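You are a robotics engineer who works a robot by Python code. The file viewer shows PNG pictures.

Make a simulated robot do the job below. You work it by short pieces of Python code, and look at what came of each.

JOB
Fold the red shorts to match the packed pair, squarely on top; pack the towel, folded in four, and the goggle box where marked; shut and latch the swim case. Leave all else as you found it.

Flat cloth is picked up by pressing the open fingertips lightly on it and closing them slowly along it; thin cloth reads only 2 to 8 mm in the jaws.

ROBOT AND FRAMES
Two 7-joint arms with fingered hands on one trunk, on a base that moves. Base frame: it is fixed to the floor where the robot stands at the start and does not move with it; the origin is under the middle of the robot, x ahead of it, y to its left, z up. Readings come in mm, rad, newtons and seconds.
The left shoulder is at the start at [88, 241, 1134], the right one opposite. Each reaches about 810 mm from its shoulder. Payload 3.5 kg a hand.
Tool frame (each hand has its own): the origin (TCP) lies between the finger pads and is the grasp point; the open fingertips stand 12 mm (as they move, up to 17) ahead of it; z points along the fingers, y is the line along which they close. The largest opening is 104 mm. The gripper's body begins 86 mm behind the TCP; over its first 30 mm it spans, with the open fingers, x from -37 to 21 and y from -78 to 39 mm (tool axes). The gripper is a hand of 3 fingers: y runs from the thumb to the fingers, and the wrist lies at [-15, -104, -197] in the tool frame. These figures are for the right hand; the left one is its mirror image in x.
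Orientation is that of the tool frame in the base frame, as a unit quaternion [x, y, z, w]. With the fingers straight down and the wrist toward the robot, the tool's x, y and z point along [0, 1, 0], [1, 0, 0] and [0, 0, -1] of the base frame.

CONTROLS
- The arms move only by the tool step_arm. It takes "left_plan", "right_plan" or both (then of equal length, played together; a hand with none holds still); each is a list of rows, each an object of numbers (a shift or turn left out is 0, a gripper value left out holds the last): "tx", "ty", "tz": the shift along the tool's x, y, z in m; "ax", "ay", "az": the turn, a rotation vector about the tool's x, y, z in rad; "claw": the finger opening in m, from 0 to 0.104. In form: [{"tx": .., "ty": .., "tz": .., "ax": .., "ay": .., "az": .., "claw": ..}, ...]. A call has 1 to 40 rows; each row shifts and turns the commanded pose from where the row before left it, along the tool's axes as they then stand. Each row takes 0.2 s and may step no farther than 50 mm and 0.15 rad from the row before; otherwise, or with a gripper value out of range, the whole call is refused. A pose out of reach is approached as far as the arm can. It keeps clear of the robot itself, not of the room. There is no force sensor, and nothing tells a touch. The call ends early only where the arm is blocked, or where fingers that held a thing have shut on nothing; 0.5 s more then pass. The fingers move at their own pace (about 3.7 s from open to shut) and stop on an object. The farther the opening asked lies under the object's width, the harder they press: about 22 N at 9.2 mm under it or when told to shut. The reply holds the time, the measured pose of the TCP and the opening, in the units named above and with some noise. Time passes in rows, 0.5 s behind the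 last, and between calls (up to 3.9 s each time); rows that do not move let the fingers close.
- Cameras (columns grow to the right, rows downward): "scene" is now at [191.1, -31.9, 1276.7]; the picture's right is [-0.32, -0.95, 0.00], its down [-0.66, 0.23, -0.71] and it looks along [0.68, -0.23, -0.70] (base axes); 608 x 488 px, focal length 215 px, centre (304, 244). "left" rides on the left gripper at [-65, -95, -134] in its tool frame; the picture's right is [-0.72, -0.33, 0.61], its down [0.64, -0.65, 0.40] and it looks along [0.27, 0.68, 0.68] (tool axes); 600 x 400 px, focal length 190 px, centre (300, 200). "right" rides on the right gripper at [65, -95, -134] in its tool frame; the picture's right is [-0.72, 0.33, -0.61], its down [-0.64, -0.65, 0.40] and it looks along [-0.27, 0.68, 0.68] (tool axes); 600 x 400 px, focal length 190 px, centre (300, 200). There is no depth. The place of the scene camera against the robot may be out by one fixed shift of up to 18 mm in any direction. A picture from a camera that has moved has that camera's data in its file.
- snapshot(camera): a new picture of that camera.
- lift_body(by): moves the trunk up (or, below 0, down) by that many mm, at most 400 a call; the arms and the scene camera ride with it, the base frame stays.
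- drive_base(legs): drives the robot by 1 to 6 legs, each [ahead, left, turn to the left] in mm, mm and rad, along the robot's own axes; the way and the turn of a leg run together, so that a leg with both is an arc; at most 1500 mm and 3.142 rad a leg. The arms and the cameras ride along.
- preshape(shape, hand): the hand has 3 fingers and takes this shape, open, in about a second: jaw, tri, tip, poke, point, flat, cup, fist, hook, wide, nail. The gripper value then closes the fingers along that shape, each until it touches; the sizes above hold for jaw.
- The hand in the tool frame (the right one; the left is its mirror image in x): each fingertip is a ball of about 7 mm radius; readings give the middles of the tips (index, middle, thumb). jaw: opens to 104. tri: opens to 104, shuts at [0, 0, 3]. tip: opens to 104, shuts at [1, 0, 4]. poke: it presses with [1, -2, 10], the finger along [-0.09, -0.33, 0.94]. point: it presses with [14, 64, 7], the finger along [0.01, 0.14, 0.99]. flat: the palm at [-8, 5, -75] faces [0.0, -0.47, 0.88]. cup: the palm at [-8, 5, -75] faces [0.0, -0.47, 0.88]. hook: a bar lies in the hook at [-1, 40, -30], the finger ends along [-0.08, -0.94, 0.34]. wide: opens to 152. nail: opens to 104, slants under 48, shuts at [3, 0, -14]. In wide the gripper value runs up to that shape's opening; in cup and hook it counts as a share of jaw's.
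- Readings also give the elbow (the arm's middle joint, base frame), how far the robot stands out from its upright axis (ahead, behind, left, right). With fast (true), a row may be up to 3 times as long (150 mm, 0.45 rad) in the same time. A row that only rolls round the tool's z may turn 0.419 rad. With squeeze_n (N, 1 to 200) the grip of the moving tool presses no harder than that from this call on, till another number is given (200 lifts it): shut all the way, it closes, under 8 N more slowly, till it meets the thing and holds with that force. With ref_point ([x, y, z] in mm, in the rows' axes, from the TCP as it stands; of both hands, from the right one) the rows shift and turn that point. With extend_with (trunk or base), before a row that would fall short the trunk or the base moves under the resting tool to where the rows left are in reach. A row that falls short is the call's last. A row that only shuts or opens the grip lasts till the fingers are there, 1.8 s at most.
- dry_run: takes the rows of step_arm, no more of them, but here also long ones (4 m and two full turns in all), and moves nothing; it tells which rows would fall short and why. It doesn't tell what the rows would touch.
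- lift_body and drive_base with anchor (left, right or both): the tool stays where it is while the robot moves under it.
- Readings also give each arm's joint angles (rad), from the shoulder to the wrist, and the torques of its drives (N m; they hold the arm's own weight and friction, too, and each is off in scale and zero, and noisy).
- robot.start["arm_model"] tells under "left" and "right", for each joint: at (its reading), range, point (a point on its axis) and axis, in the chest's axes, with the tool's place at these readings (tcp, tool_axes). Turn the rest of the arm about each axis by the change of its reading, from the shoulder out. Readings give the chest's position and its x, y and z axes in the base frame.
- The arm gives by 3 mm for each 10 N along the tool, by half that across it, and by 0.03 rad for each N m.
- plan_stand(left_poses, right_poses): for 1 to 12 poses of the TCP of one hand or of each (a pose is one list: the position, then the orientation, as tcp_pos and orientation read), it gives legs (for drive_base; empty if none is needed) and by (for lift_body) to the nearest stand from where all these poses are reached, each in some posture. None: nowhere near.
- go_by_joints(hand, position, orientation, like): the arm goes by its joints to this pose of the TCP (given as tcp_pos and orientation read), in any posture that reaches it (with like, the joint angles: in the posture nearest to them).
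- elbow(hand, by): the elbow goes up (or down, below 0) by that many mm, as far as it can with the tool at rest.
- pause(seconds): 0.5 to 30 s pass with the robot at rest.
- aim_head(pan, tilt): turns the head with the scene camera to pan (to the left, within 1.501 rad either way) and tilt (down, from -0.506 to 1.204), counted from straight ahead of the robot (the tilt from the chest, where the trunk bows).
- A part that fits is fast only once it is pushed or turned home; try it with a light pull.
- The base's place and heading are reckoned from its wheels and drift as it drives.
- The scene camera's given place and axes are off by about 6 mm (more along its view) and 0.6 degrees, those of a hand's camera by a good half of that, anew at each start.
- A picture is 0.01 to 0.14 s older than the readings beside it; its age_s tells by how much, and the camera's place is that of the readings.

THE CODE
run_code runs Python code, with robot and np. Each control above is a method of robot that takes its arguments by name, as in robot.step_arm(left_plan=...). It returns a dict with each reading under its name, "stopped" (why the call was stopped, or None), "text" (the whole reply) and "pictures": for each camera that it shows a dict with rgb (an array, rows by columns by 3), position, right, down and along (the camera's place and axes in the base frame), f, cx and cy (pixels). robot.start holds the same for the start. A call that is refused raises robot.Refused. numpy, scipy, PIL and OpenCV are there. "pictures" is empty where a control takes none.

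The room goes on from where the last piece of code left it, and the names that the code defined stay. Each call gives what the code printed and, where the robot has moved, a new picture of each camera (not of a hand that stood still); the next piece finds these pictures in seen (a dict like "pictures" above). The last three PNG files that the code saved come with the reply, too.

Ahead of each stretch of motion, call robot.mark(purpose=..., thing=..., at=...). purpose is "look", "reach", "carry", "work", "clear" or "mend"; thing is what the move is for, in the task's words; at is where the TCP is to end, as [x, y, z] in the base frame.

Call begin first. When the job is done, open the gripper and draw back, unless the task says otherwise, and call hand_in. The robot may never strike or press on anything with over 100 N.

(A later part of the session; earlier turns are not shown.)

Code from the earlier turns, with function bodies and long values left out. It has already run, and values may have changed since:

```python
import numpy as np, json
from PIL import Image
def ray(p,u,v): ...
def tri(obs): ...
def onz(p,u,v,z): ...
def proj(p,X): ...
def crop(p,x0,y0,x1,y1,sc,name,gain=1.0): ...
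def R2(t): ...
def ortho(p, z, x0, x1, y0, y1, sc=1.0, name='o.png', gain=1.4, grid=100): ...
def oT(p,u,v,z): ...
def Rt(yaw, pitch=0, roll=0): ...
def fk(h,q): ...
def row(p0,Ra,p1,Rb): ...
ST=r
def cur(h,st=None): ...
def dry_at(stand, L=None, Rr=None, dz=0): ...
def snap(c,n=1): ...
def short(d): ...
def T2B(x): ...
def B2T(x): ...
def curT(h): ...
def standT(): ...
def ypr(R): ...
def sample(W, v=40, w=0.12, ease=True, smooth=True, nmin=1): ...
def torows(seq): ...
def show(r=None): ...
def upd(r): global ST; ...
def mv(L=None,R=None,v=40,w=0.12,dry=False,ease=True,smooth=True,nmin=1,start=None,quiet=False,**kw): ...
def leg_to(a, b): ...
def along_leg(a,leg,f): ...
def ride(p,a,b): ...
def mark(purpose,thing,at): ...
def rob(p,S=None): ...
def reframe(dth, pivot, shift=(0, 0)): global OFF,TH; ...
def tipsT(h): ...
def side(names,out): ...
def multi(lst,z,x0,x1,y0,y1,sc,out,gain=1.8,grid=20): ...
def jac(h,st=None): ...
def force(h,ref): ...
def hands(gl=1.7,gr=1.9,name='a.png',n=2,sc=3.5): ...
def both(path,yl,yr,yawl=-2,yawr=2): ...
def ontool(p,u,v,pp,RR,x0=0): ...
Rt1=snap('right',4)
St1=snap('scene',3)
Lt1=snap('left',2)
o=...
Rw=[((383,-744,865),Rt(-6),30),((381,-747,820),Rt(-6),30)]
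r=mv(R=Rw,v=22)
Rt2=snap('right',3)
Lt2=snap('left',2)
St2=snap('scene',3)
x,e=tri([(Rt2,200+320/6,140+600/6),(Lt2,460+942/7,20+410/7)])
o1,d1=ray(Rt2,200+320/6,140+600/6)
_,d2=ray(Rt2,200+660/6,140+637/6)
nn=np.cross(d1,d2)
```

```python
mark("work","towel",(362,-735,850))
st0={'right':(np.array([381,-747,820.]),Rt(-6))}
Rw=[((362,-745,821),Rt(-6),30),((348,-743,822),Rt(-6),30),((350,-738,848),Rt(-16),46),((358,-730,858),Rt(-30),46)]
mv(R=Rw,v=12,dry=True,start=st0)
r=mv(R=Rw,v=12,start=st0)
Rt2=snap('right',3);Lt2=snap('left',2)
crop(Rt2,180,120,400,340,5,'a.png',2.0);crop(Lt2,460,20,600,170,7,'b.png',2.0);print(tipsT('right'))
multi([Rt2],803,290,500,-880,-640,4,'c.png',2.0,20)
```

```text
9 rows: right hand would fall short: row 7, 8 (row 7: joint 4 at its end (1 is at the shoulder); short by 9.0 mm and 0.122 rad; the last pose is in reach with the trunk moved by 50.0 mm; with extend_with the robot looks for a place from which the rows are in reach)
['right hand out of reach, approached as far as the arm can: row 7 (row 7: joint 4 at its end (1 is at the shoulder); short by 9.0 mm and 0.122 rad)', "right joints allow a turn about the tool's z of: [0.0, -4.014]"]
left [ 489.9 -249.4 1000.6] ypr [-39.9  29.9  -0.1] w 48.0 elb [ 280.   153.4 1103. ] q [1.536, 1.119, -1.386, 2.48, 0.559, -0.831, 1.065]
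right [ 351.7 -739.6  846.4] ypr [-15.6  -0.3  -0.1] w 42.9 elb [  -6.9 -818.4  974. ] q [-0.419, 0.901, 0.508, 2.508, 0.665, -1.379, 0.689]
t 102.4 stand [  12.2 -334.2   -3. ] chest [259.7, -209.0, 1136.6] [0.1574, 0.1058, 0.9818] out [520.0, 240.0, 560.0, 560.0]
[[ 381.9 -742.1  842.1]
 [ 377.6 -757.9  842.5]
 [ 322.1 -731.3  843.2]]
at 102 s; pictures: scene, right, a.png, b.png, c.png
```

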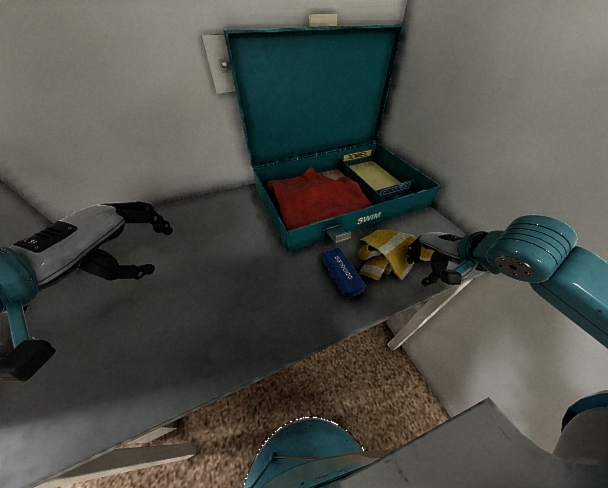

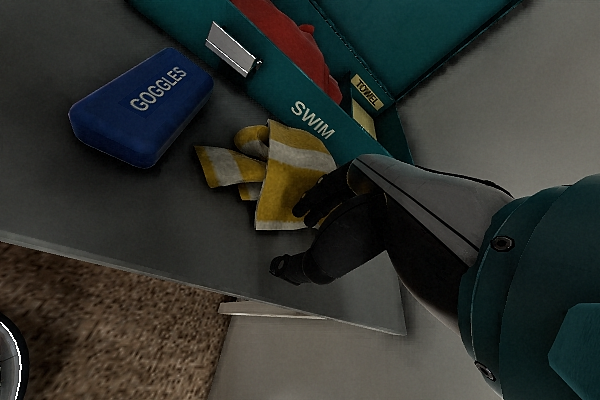

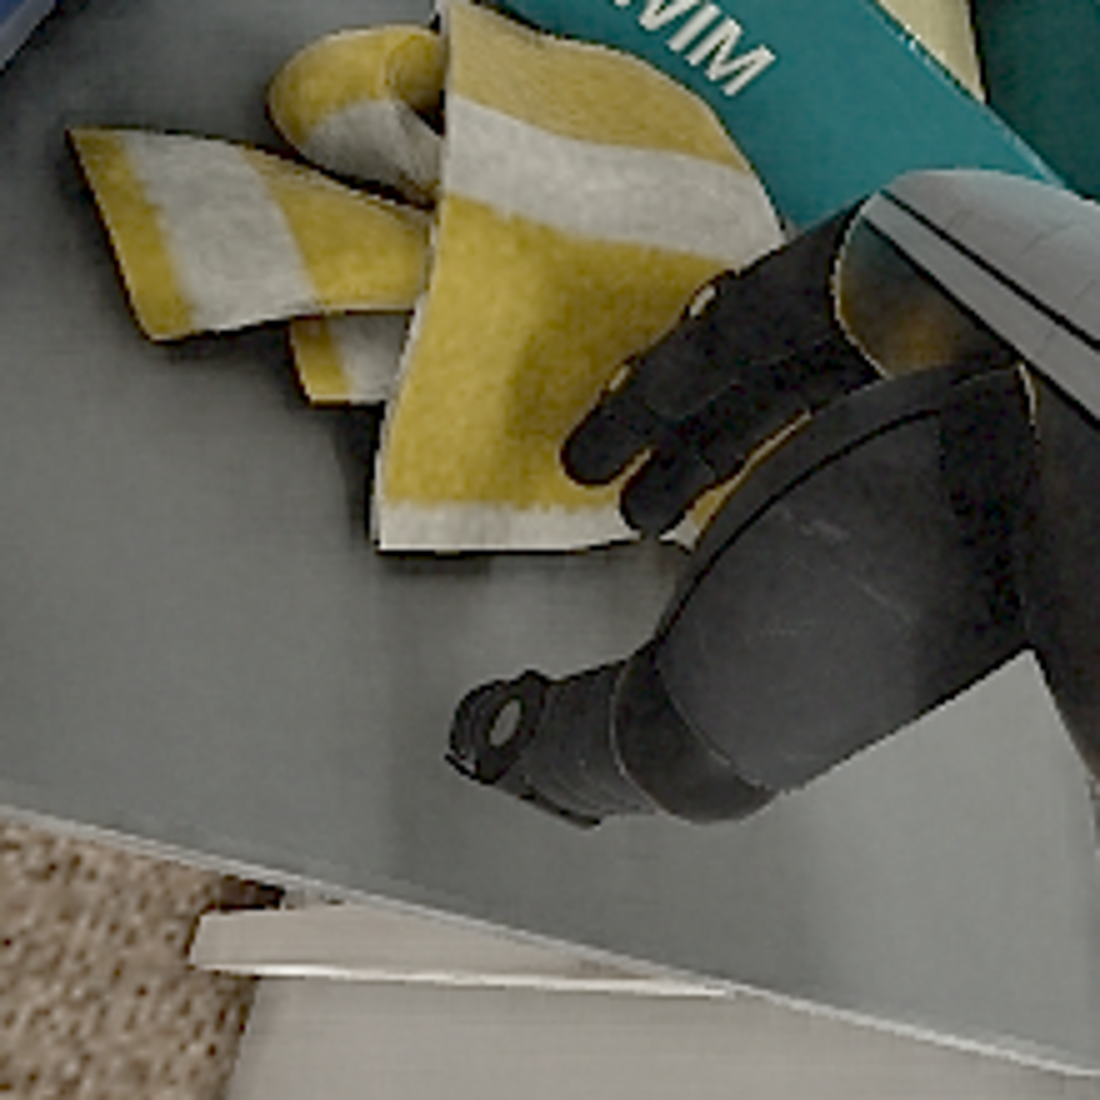

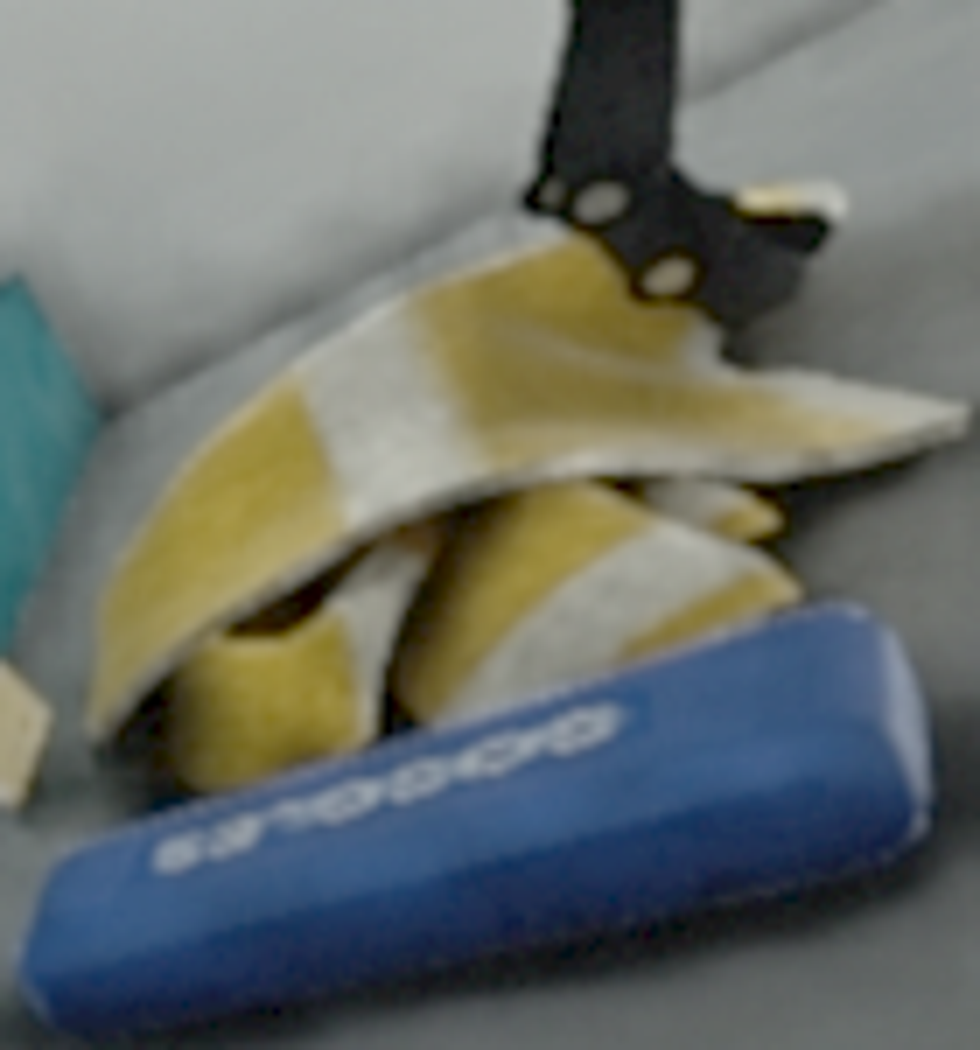

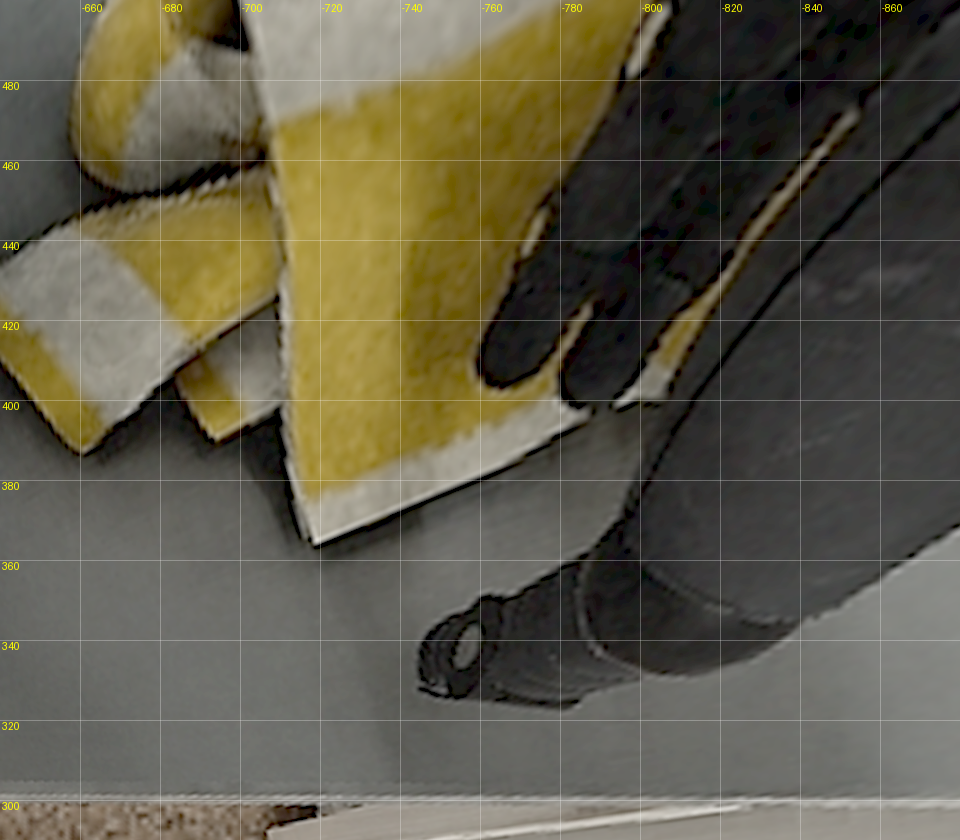

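```python
x,e=tri([(Rt2,180+378/5,120+551/5),(Lt2,460+972/7,20+413/7)]);print('B',B2T(x),e)
o1,d1=ray(Rt2,180+378/5,120+551/5);_,d2=ray(Rt2,180+440/5,120+195/5);nn=np.cross(d1,d2)
for u,v in[(970,415),(900,438),(830,462),(760,474),(680,470),(600,468),(520,478),(440,505),(345,535)]:
    o2,d=ray(Lt2,460+u/7,20+v/7);print(B2T(o2+d*((o1-o2)@nn)/(d@nn)))
for yw in(-15,-20,-25):
  for pt in(0,8):
    print(yw,pt,short(robot.dry_run(right_plan=torows([(*curT('right'),None),(np.array([386,-733,845.]),Rt(yw,pt),None),(np.array([386,-733,812.]),Rt(yw,pt),None)])))[:120])
```

```text
B [ 363.9 -719.   801. ] [0.6 0.6]
[ 363.8 -719.7  800. ]
[ 372.2 -718.   801.7]
[ 381.  -716.4  803.1]
[ 389.5 -713.2  808.4]
[ 398.3 -707.3  820.2]
[ 407.4 -701.5  831.5]
[ 417.7 -697.   839.5]
[ 429.8 -694.3  842.5]
[ 445.  -690.8  846.9]
-15 0 every row is in reach
-15 8 every row is in reach
-20 0 every row is in reach
-20 8 every row is in reach
-25 0 every row is in reach
-25 8 right hand would fall short: row 1 (row 1: joint 4 at its end (1 is at the shoulder); short by 16.0 mm and 0.105 rad; an
at 102 s; pictures: scene
```

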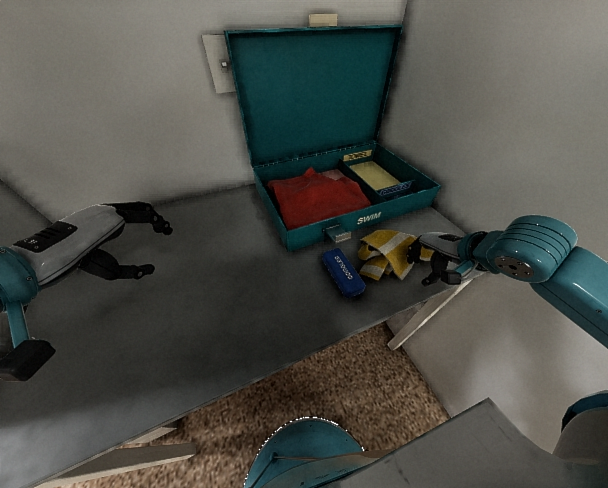

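```python
mark("reach","towel",(394,-734,812))
Rw=[((388,-735,858),Rt(-18,3),38),((394,-734,835),Rt(-20,8),38),((394,-734,812),Rt(-20,8),38)]
S_=mv(R=Rw,v=14,dry=True)
r=mv(R=Rw,v=14)
Rt2=snap('right',3);Lt2=snap('left',2)
crop(Rt2,200,140,400,330,6,'a.png',2.0);crop(Lt2,460,20,600,170,7,'b.png',2.0);print(tipsT('right'),r['right_joint torques'])
```

```text
8 rows: every row is in reach
["right joints allow a turn about the tool's z of: [1.571, -4.712]"]
left [ 489.1 -248.6 1000.6] ypr [-39.9  29.9  -0.1] w 48.0 elb [ 280.   153.4 1103. ] q [1.536, 1.119, -1.386, 2.48, 0.559, -0.829, 1.065]
right [ 394.8 -733.3  819.3] ypr [-19.6   9.8  -0.1] w 38.3 elb [   6.3 -805.8  950. ] q [-0.311, 0.857, 0.222, 2.436, 0.291, -1.23, 0.841]
t 104.5 stand [  12.2 -334.2   -3. ] chest [258.5, -208.8, 1136.5] [0.1564, 0.106, 0.982] out [520.0, 240.0, 560.0, 550.0]
[[ 421.1 -736.2  820.9]
 [ 414.5 -752.1  821. ]
 [ 370.4 -724.4  811.4]] [-2.84, 4.85, -0.21, -0.8, 0.98, -0.89, -0.01]
at 105 s; pictures: scene, right, a.png, b.png
```

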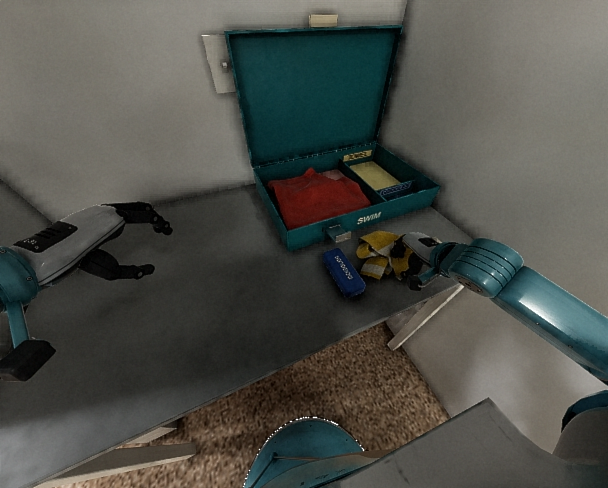

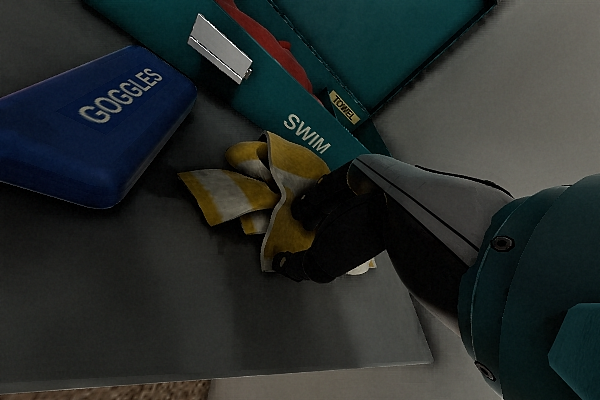

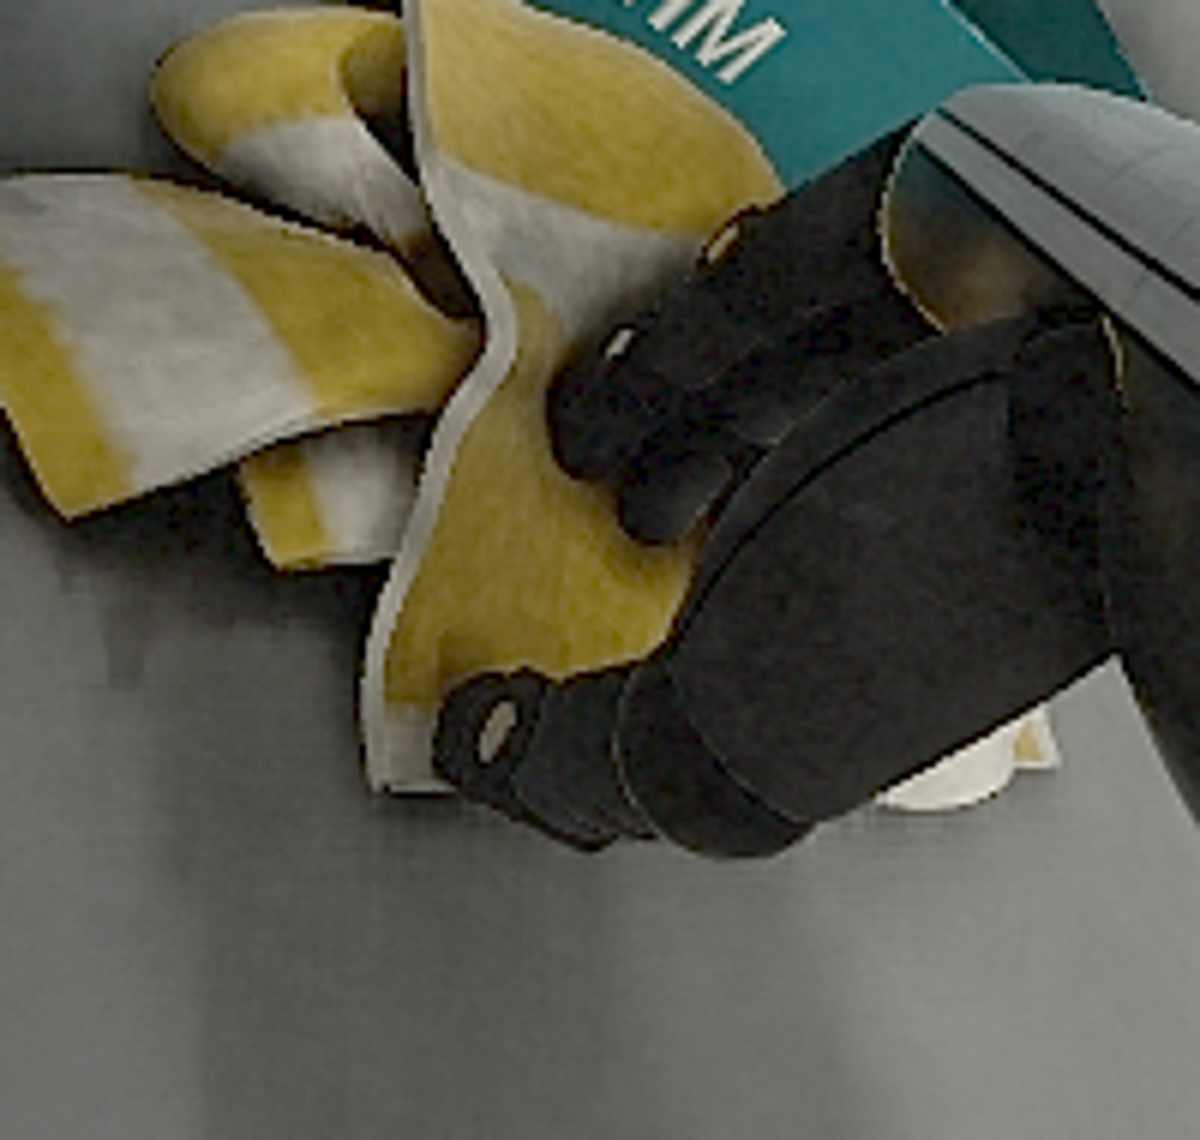

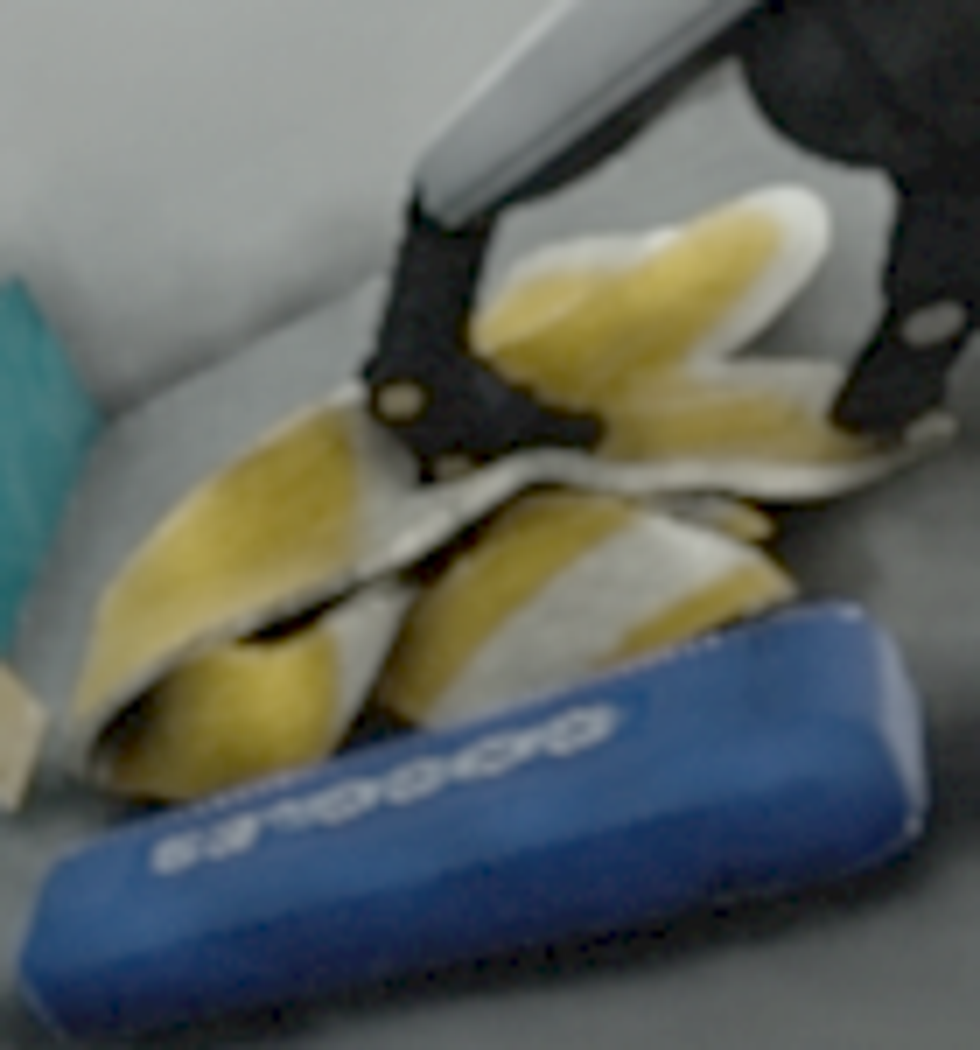

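```python
st0={'right':(np.array([394,-734,812.]),Rt(-20,8))}
u=np.array([np.cos(np.radians(-20)),np.sin(np.radians(-20)),0]);c0=np.array([394,-734,0.])
seq=[(c0+[0,0,812],Rt(-20,8),None),(c0+[0,0,813],Rt(-20,12),None),(c0+[0,0,814],Rt(-20,15),None),(c0+[0,0,814],Rt(-20,15),None)]
for cl,adv,z,pt in[(33,2,814,16),(28,4,814,17),(23,6,814.5,18),(18,8,815,18),(13,9,816,18),(0,10,817,17),(0,11,818,16)]:
    seq.append((c0+u*adv+[0,0,z],Rt(-20,pt),cl))
rows=torows(seq)+[{'claw':0.0}]
d=robot.dry_run(right_plan=rows);print(short(d))
if 'every row' in d['text']:
    mark("work","towel",seq[-1][0])
    r=upd(robot.step_arm(right_plan=rows));show();print(tipsT('right'),r['right_fingertips'])
    Rt2=snap('right',3);Lt2=snap('left',2)
    crop(Rt2,200,140,400,330,6,'a.png',2.0);crop(Lt2,460,20,600,170,7,'b.png',2.0)
```

```text
every row is in reach
["right joints allow a turn about the tool's z of: [1.745, -0.873]"]
left [ 489.7 -249.  1000.7] ypr [-39.9  29.9  -0.1] w 48.0 elb [ 280.   153.4 1103. ] q [1.538, 1.119, -1.386, 2.48, 0.56, -0.831, 1.065]
right [ 403.7 -736.9  819.5] ypr [-19.5  16.8   0.2] w 9.9 elb [ -11.9 -788.4  938. ] q [-0.363, 0.775, 0.222, 2.433, 0.134, -1.096, 0.84]
t 107.3 stand [  12.2 -334.2   -3. ] chest [259.4, -208.8, 1136.4] [0.1573, 0.1061, 0.9818] out [520.0, 240.0, 560.0, 530.0]
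[[ 415.7 -736.2  820.4]
 [ 410.1 -750.3  819.1]
 [ 398.6 -733.   816.7]] [[4.6, 10.9, 2.4], [-10.5, 9.9, 3.4], [1.9, -6.6, 0.9]]
at 107 s; pictures: scene, right, a.png, b.png
```

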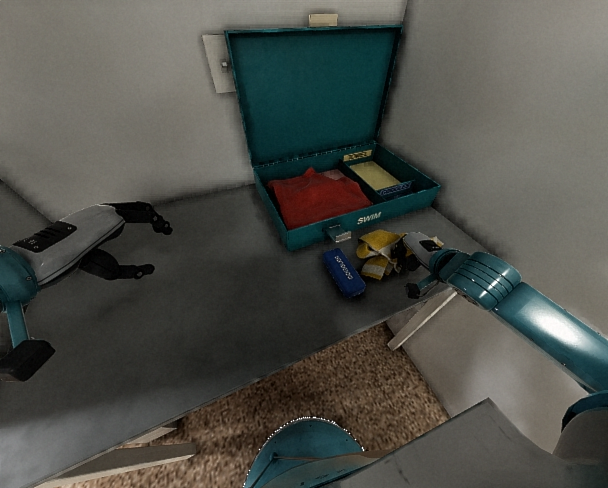

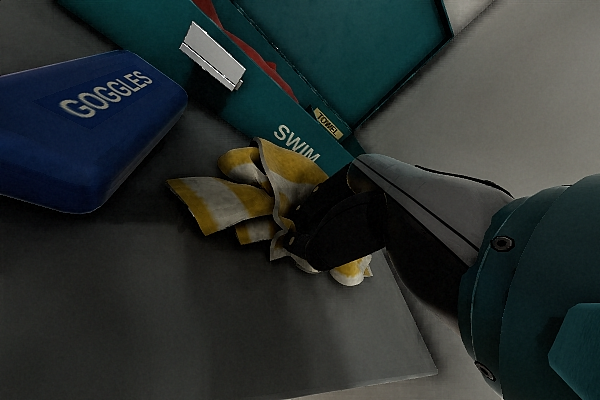

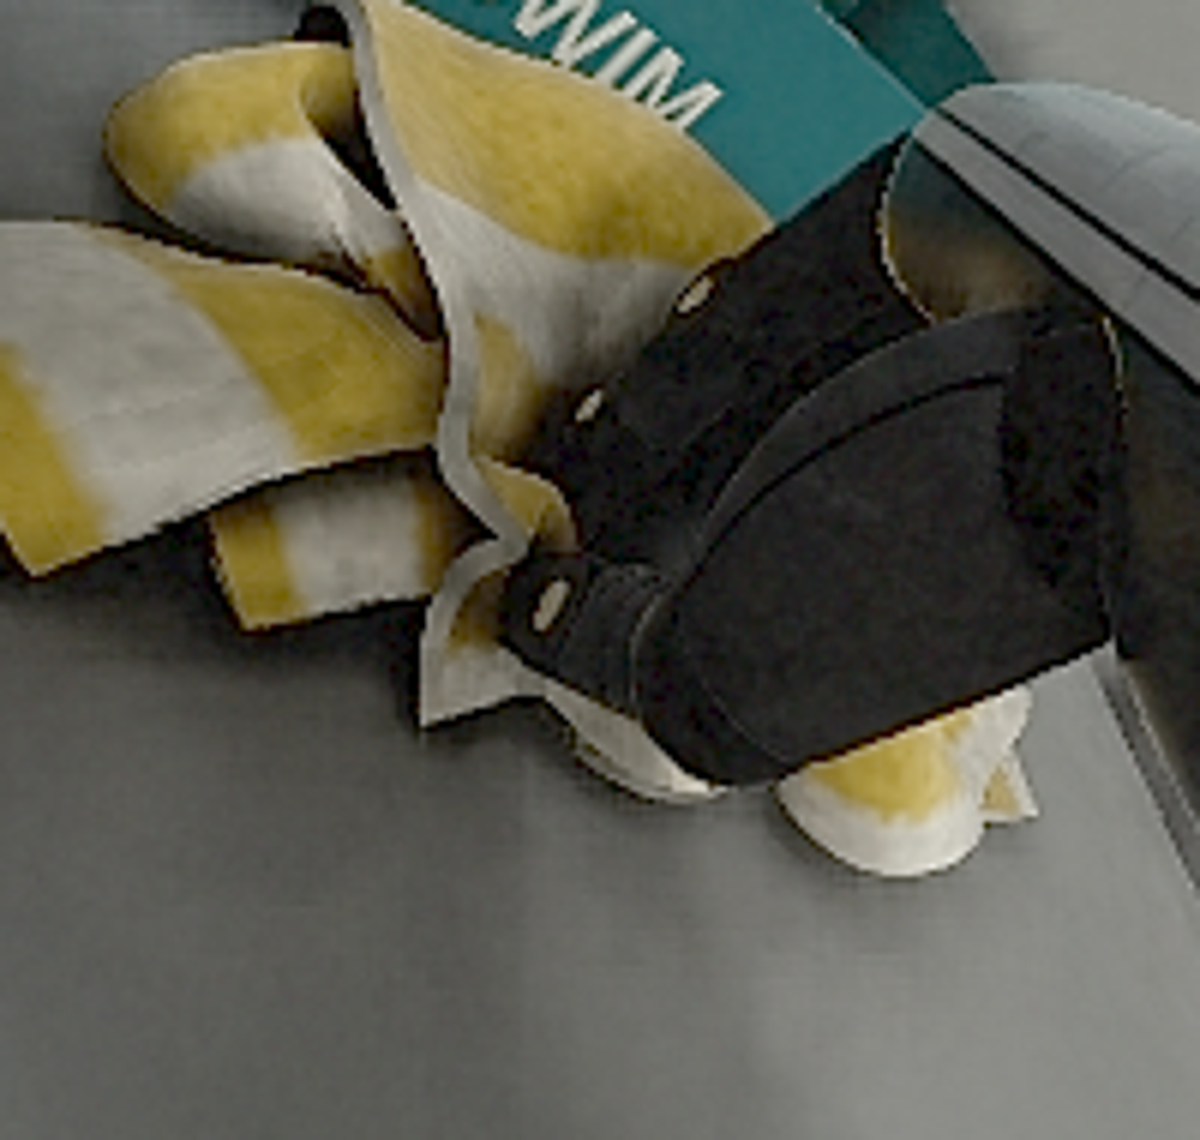

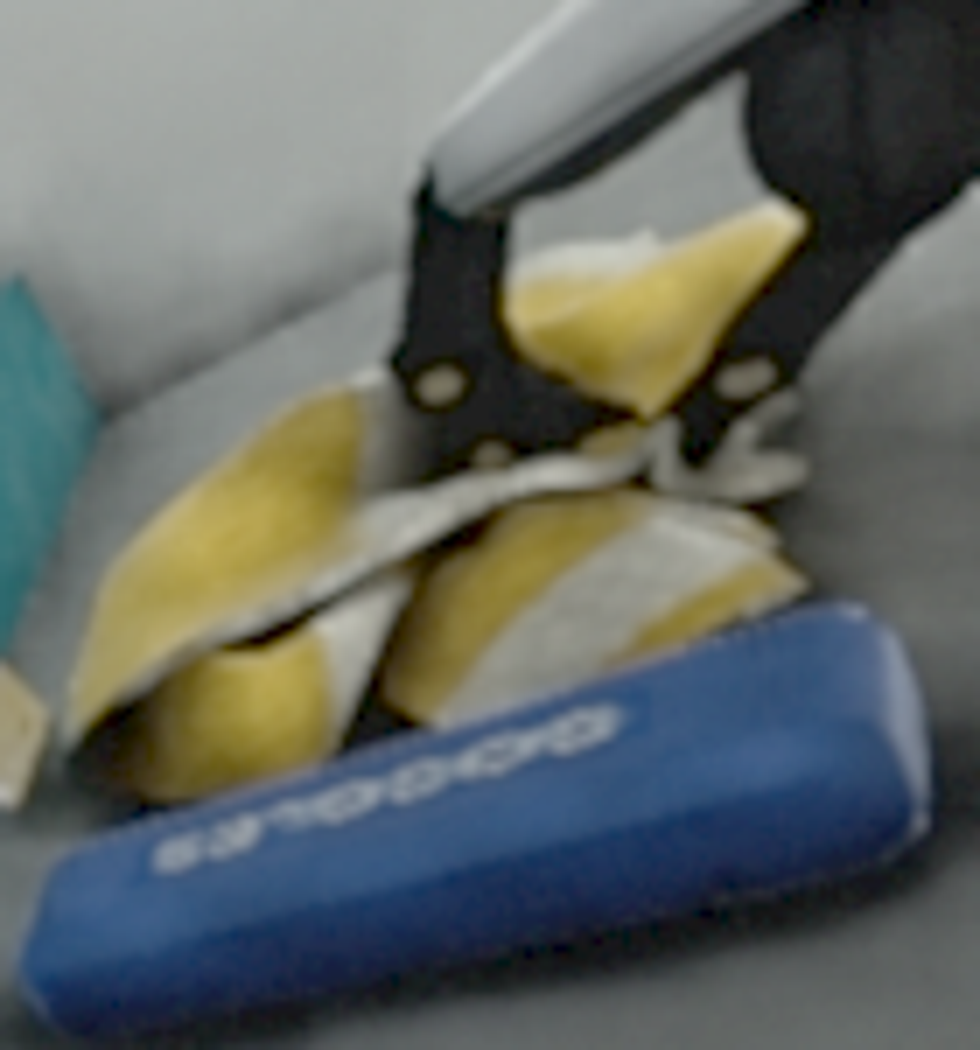

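```python
Rw=[((410,-739,865),Rt(-15,14)),((450,-750,980),Rt(-2,14)),((490,-750,1120),Rt(8,22))]
d=mv(R=Rw,v=28,dry=True)
mark("carry","towel",Rw[-1][0])
r=mv(R=Rw,v=28)
St2=snap('scene',1);crop(St2,300,60,560,320,4,'a.png',1.8)
```

```text
13 rows: every row is in reach
["right joints allow a turn about the tool's z of: [2.967, -3.142]"]
left [ 490.1 -249.3 1000.5] ypr [-39.9  29.9  -0.1] w 48.0 elb [ 280.   153.4 1103. ] q [1.539, 1.119, -1.384, 2.48, 0.562, -0.831, 1.065]
right [ 493.4 -751.3 1118. ] ypr [ 7.6 21.6  0. ] w 6.6 elb [  94.  -880.5 1137. ] q [0.014, 1.541, 0.674, 2.072, 1.45, -1.049, 0.37]
t 110.6 stand [  12.2 -334.2   -3. ] chest [259.9, -208.8, 1136.1] [0.1579, 0.1061, 0.9817] out [540.0, 240.0, 560.0, 610.0]
at 111 s; pictures: scene, right, a.png
```

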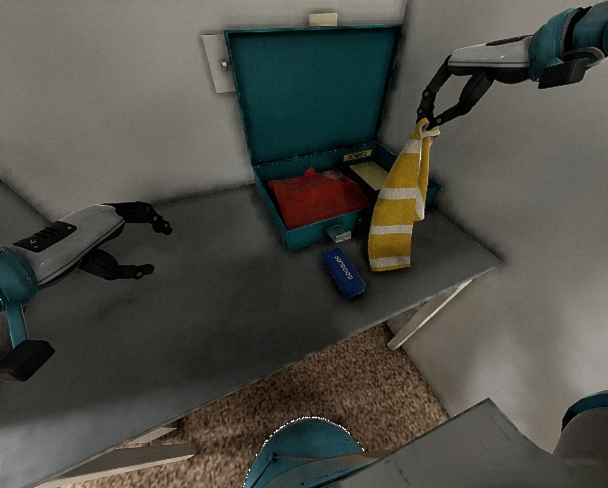

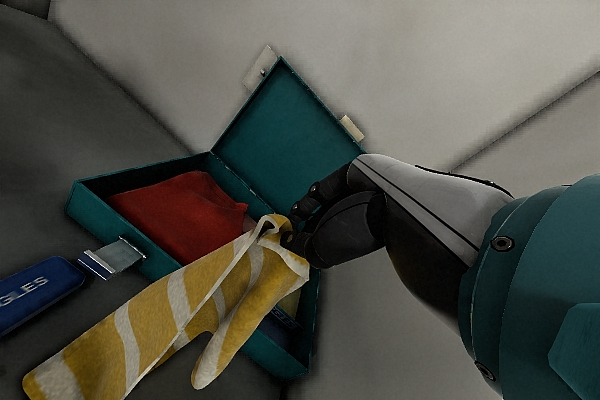

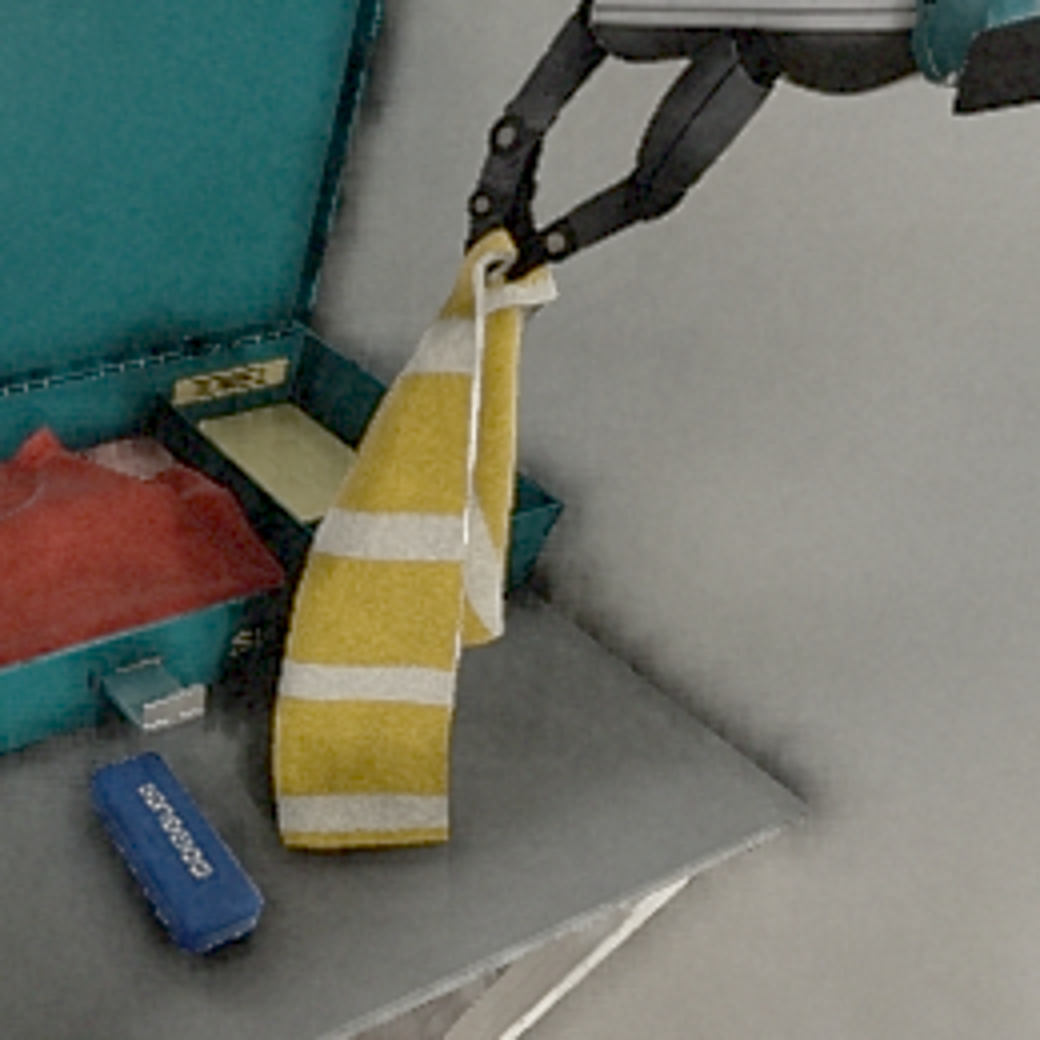

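```python
Rw=[((505,-735,1250),Rt(12,35)),((505,-700,1370),Rt(16,46))]
d=mv(R=Rw,v=32,dry=True)
mark("carry","towel",Rw[-1][0])
r=mv(R=Rw,v=32)
St2=snap('scene',1);crop(St2,300,0,560,320,3.5,'a.png',1.8)
```

```text
10 rows: every row is in reach
["right joints allow a turn about the tool's z of: [2.443, -1.745]"]
left [ 490.  -249.4 1000.5] ypr [-39.9  29.9  -0.1] w 48.0 elb [ 280.   153.4 1103. ] q [1.539, 1.119, -1.384, 2.48, 0.562, -0.831, 1.065]
right [ 505.6 -700.4 1370. ] ypr [15.9 46.   0.1] w 0.0 elb [ 104.  -855.6 1253. ] q [0.072, 1.916, 0.908, 1.738, 1.845, -0.791, 0.251]
t 117.0 stand [  12.2 -334.2   -3. ] chest [259.9, -208.8, 1136.0] [0.158, 0.1062, 0.9817] out [530.0, 240.0, 560.0, 590.0]
at 117 s; pictures: scene, right, a.png
```

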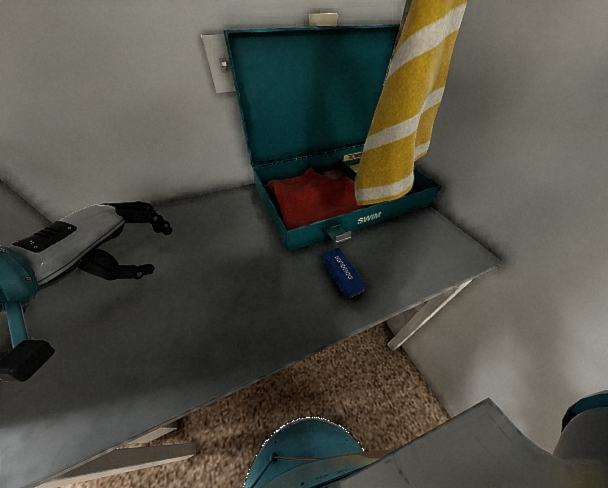

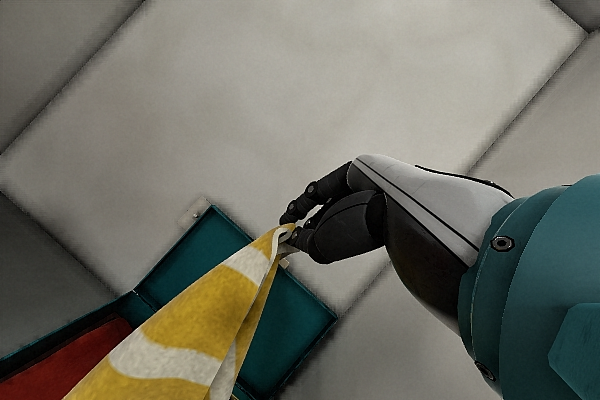

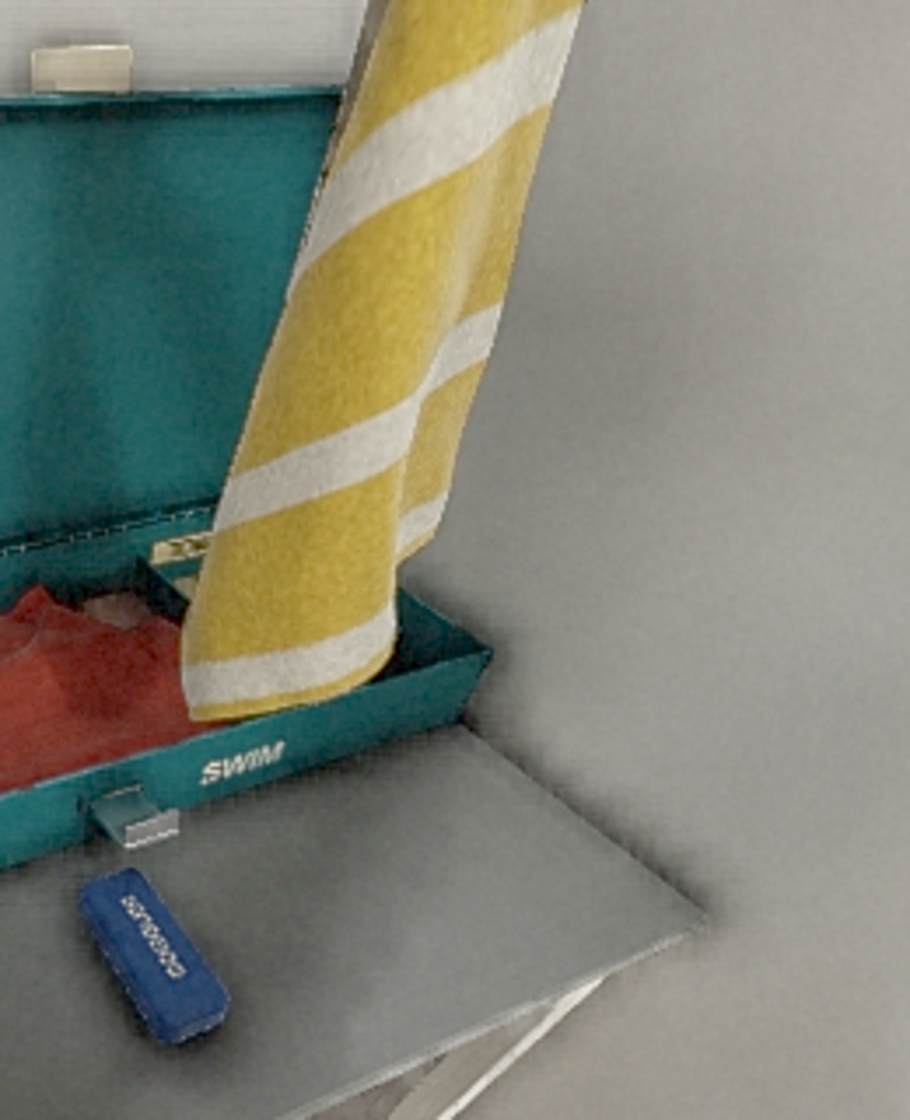

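```python
St3=snap('scene',1);Lt3=snap('left',1);Rt3=snap('right',1)
crop(Lt3,300,0,600,200,4,'a.png',1.8);crop(St3,330,0,500,230,5,'b.png',1.8);crop(Rt3,0,180,340,400,3.5,'c.png',1.6)
```

```text
at 121 s; pictures: a.png, b.png, c.png
```

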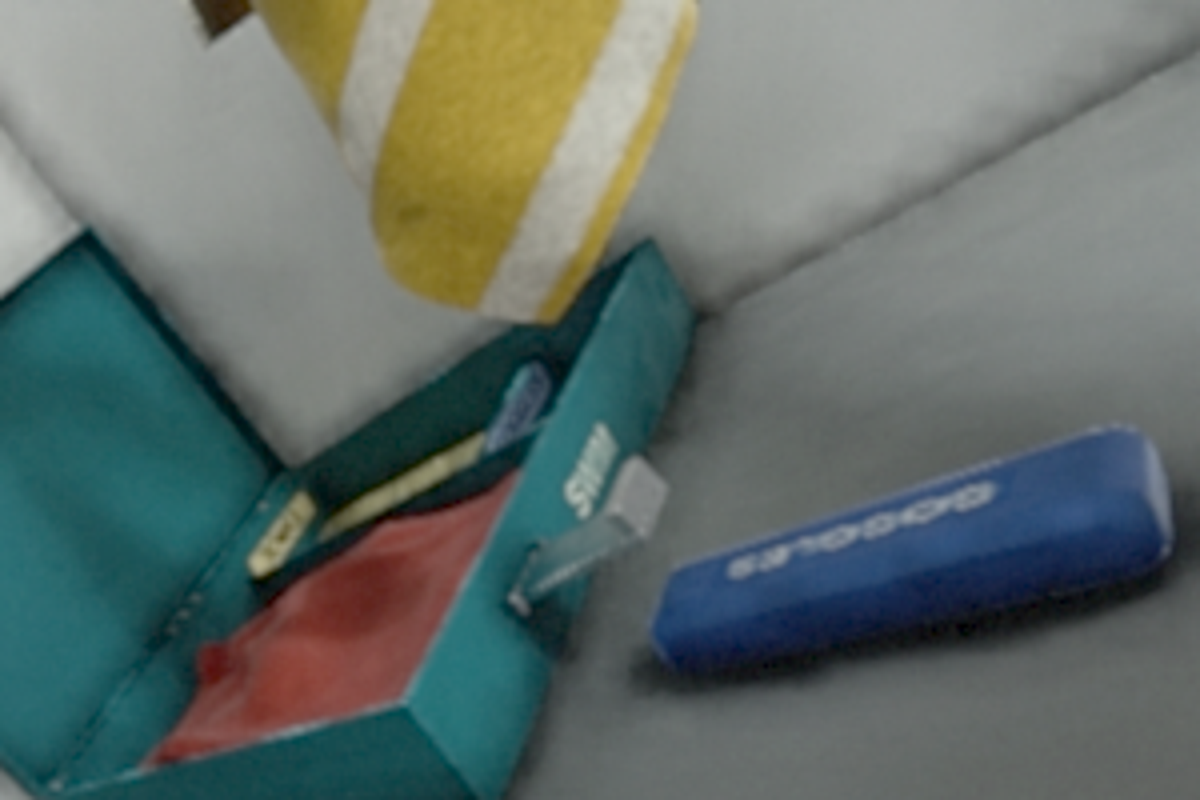

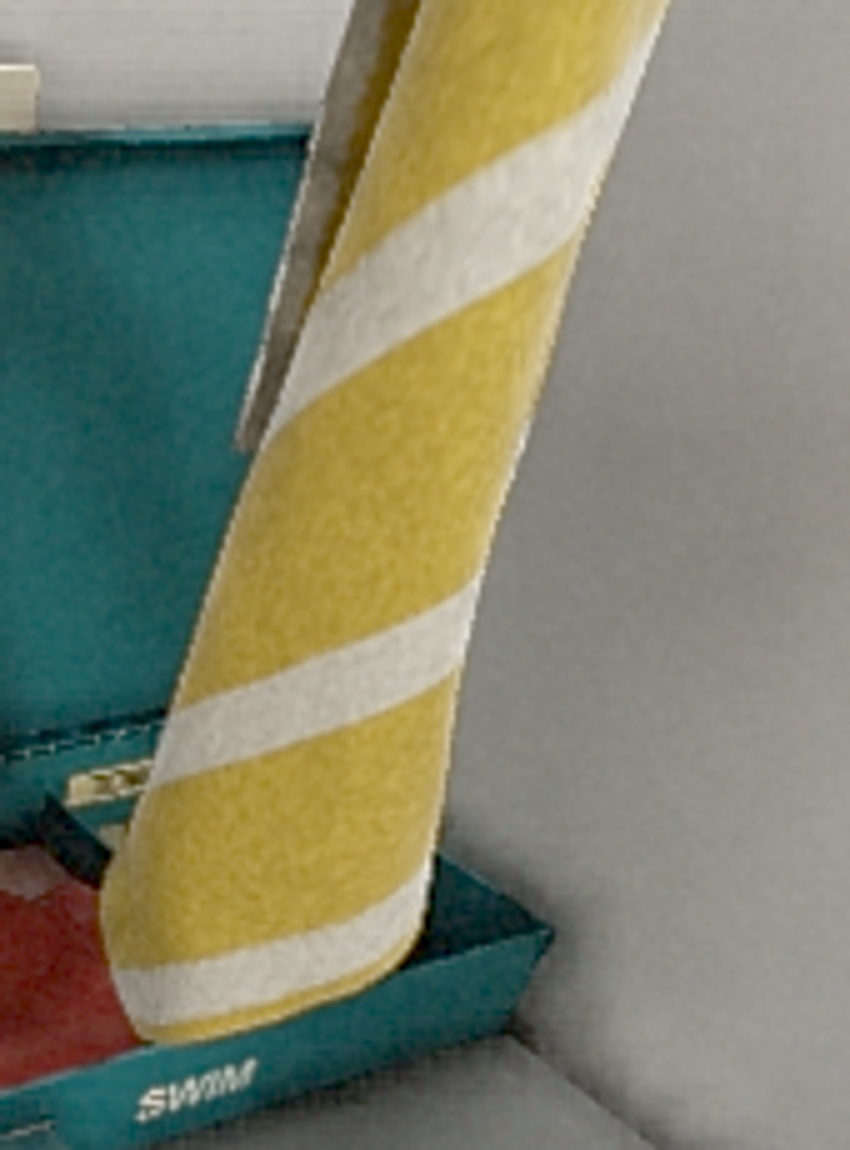

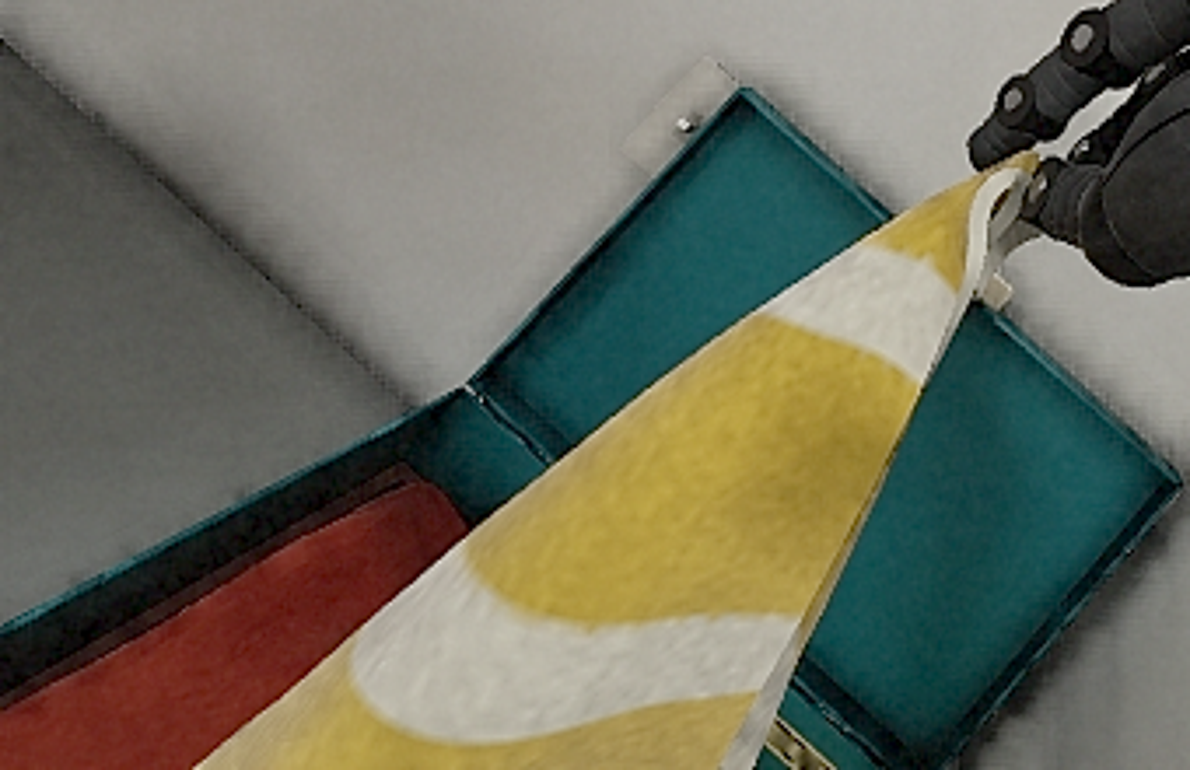

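```python
print(ST['right_fingertips'])
ims=[]
for i in range(5):
    p=snap('scene',1);q=snap('right',1)
    a=Image.fromarray((((p['rgb']/255.)**(1/1.8))*255).astype(np.uint8)).crop((340,0,480,230)).resize((280,460))
    b=Image.fromarray((((q['rgb']/255.)**(1/1.6))*255).astype(np.uint8)).crop((250,200,343,293)).resize((280,280),Image.BICUBIC)
    ims.append((a,b));r=upd(robot.pause(seconds=0.5))
o=Image.new('RGB',(1400,740))
for i,(a,b) in enumerate(ims): o.paste(a,(280*i,0));o.paste(b,(280*i,460))
o.save('a.png');print(r['t'],r['right_width'],r['right_fingertips'])
for n,v in dict(E=[(St3,360,208),(Lt3,438,81)],C=[(St3,378,90),(Lt3,352.5,10.5)]).items():
    x,e=tri(v);print(n,B2T(x),e)
```

```text
[[12.5, 8.9, 5.3], [-9.9, 1.0, 0.9], [0.1, -0.5, 0.5]]
129.1 0.0 [[14.1, 6.0, 3.6], [-11.2, 1.7, 1.5], [-1.9, 2.7, -0.3]]
E [ 500.3 -643.4  953.7] [0.8 0.8]
C [ 570.6 -680.8 1158.3] [1. 1.]
at 129 s; pictures: scene, a.png
```

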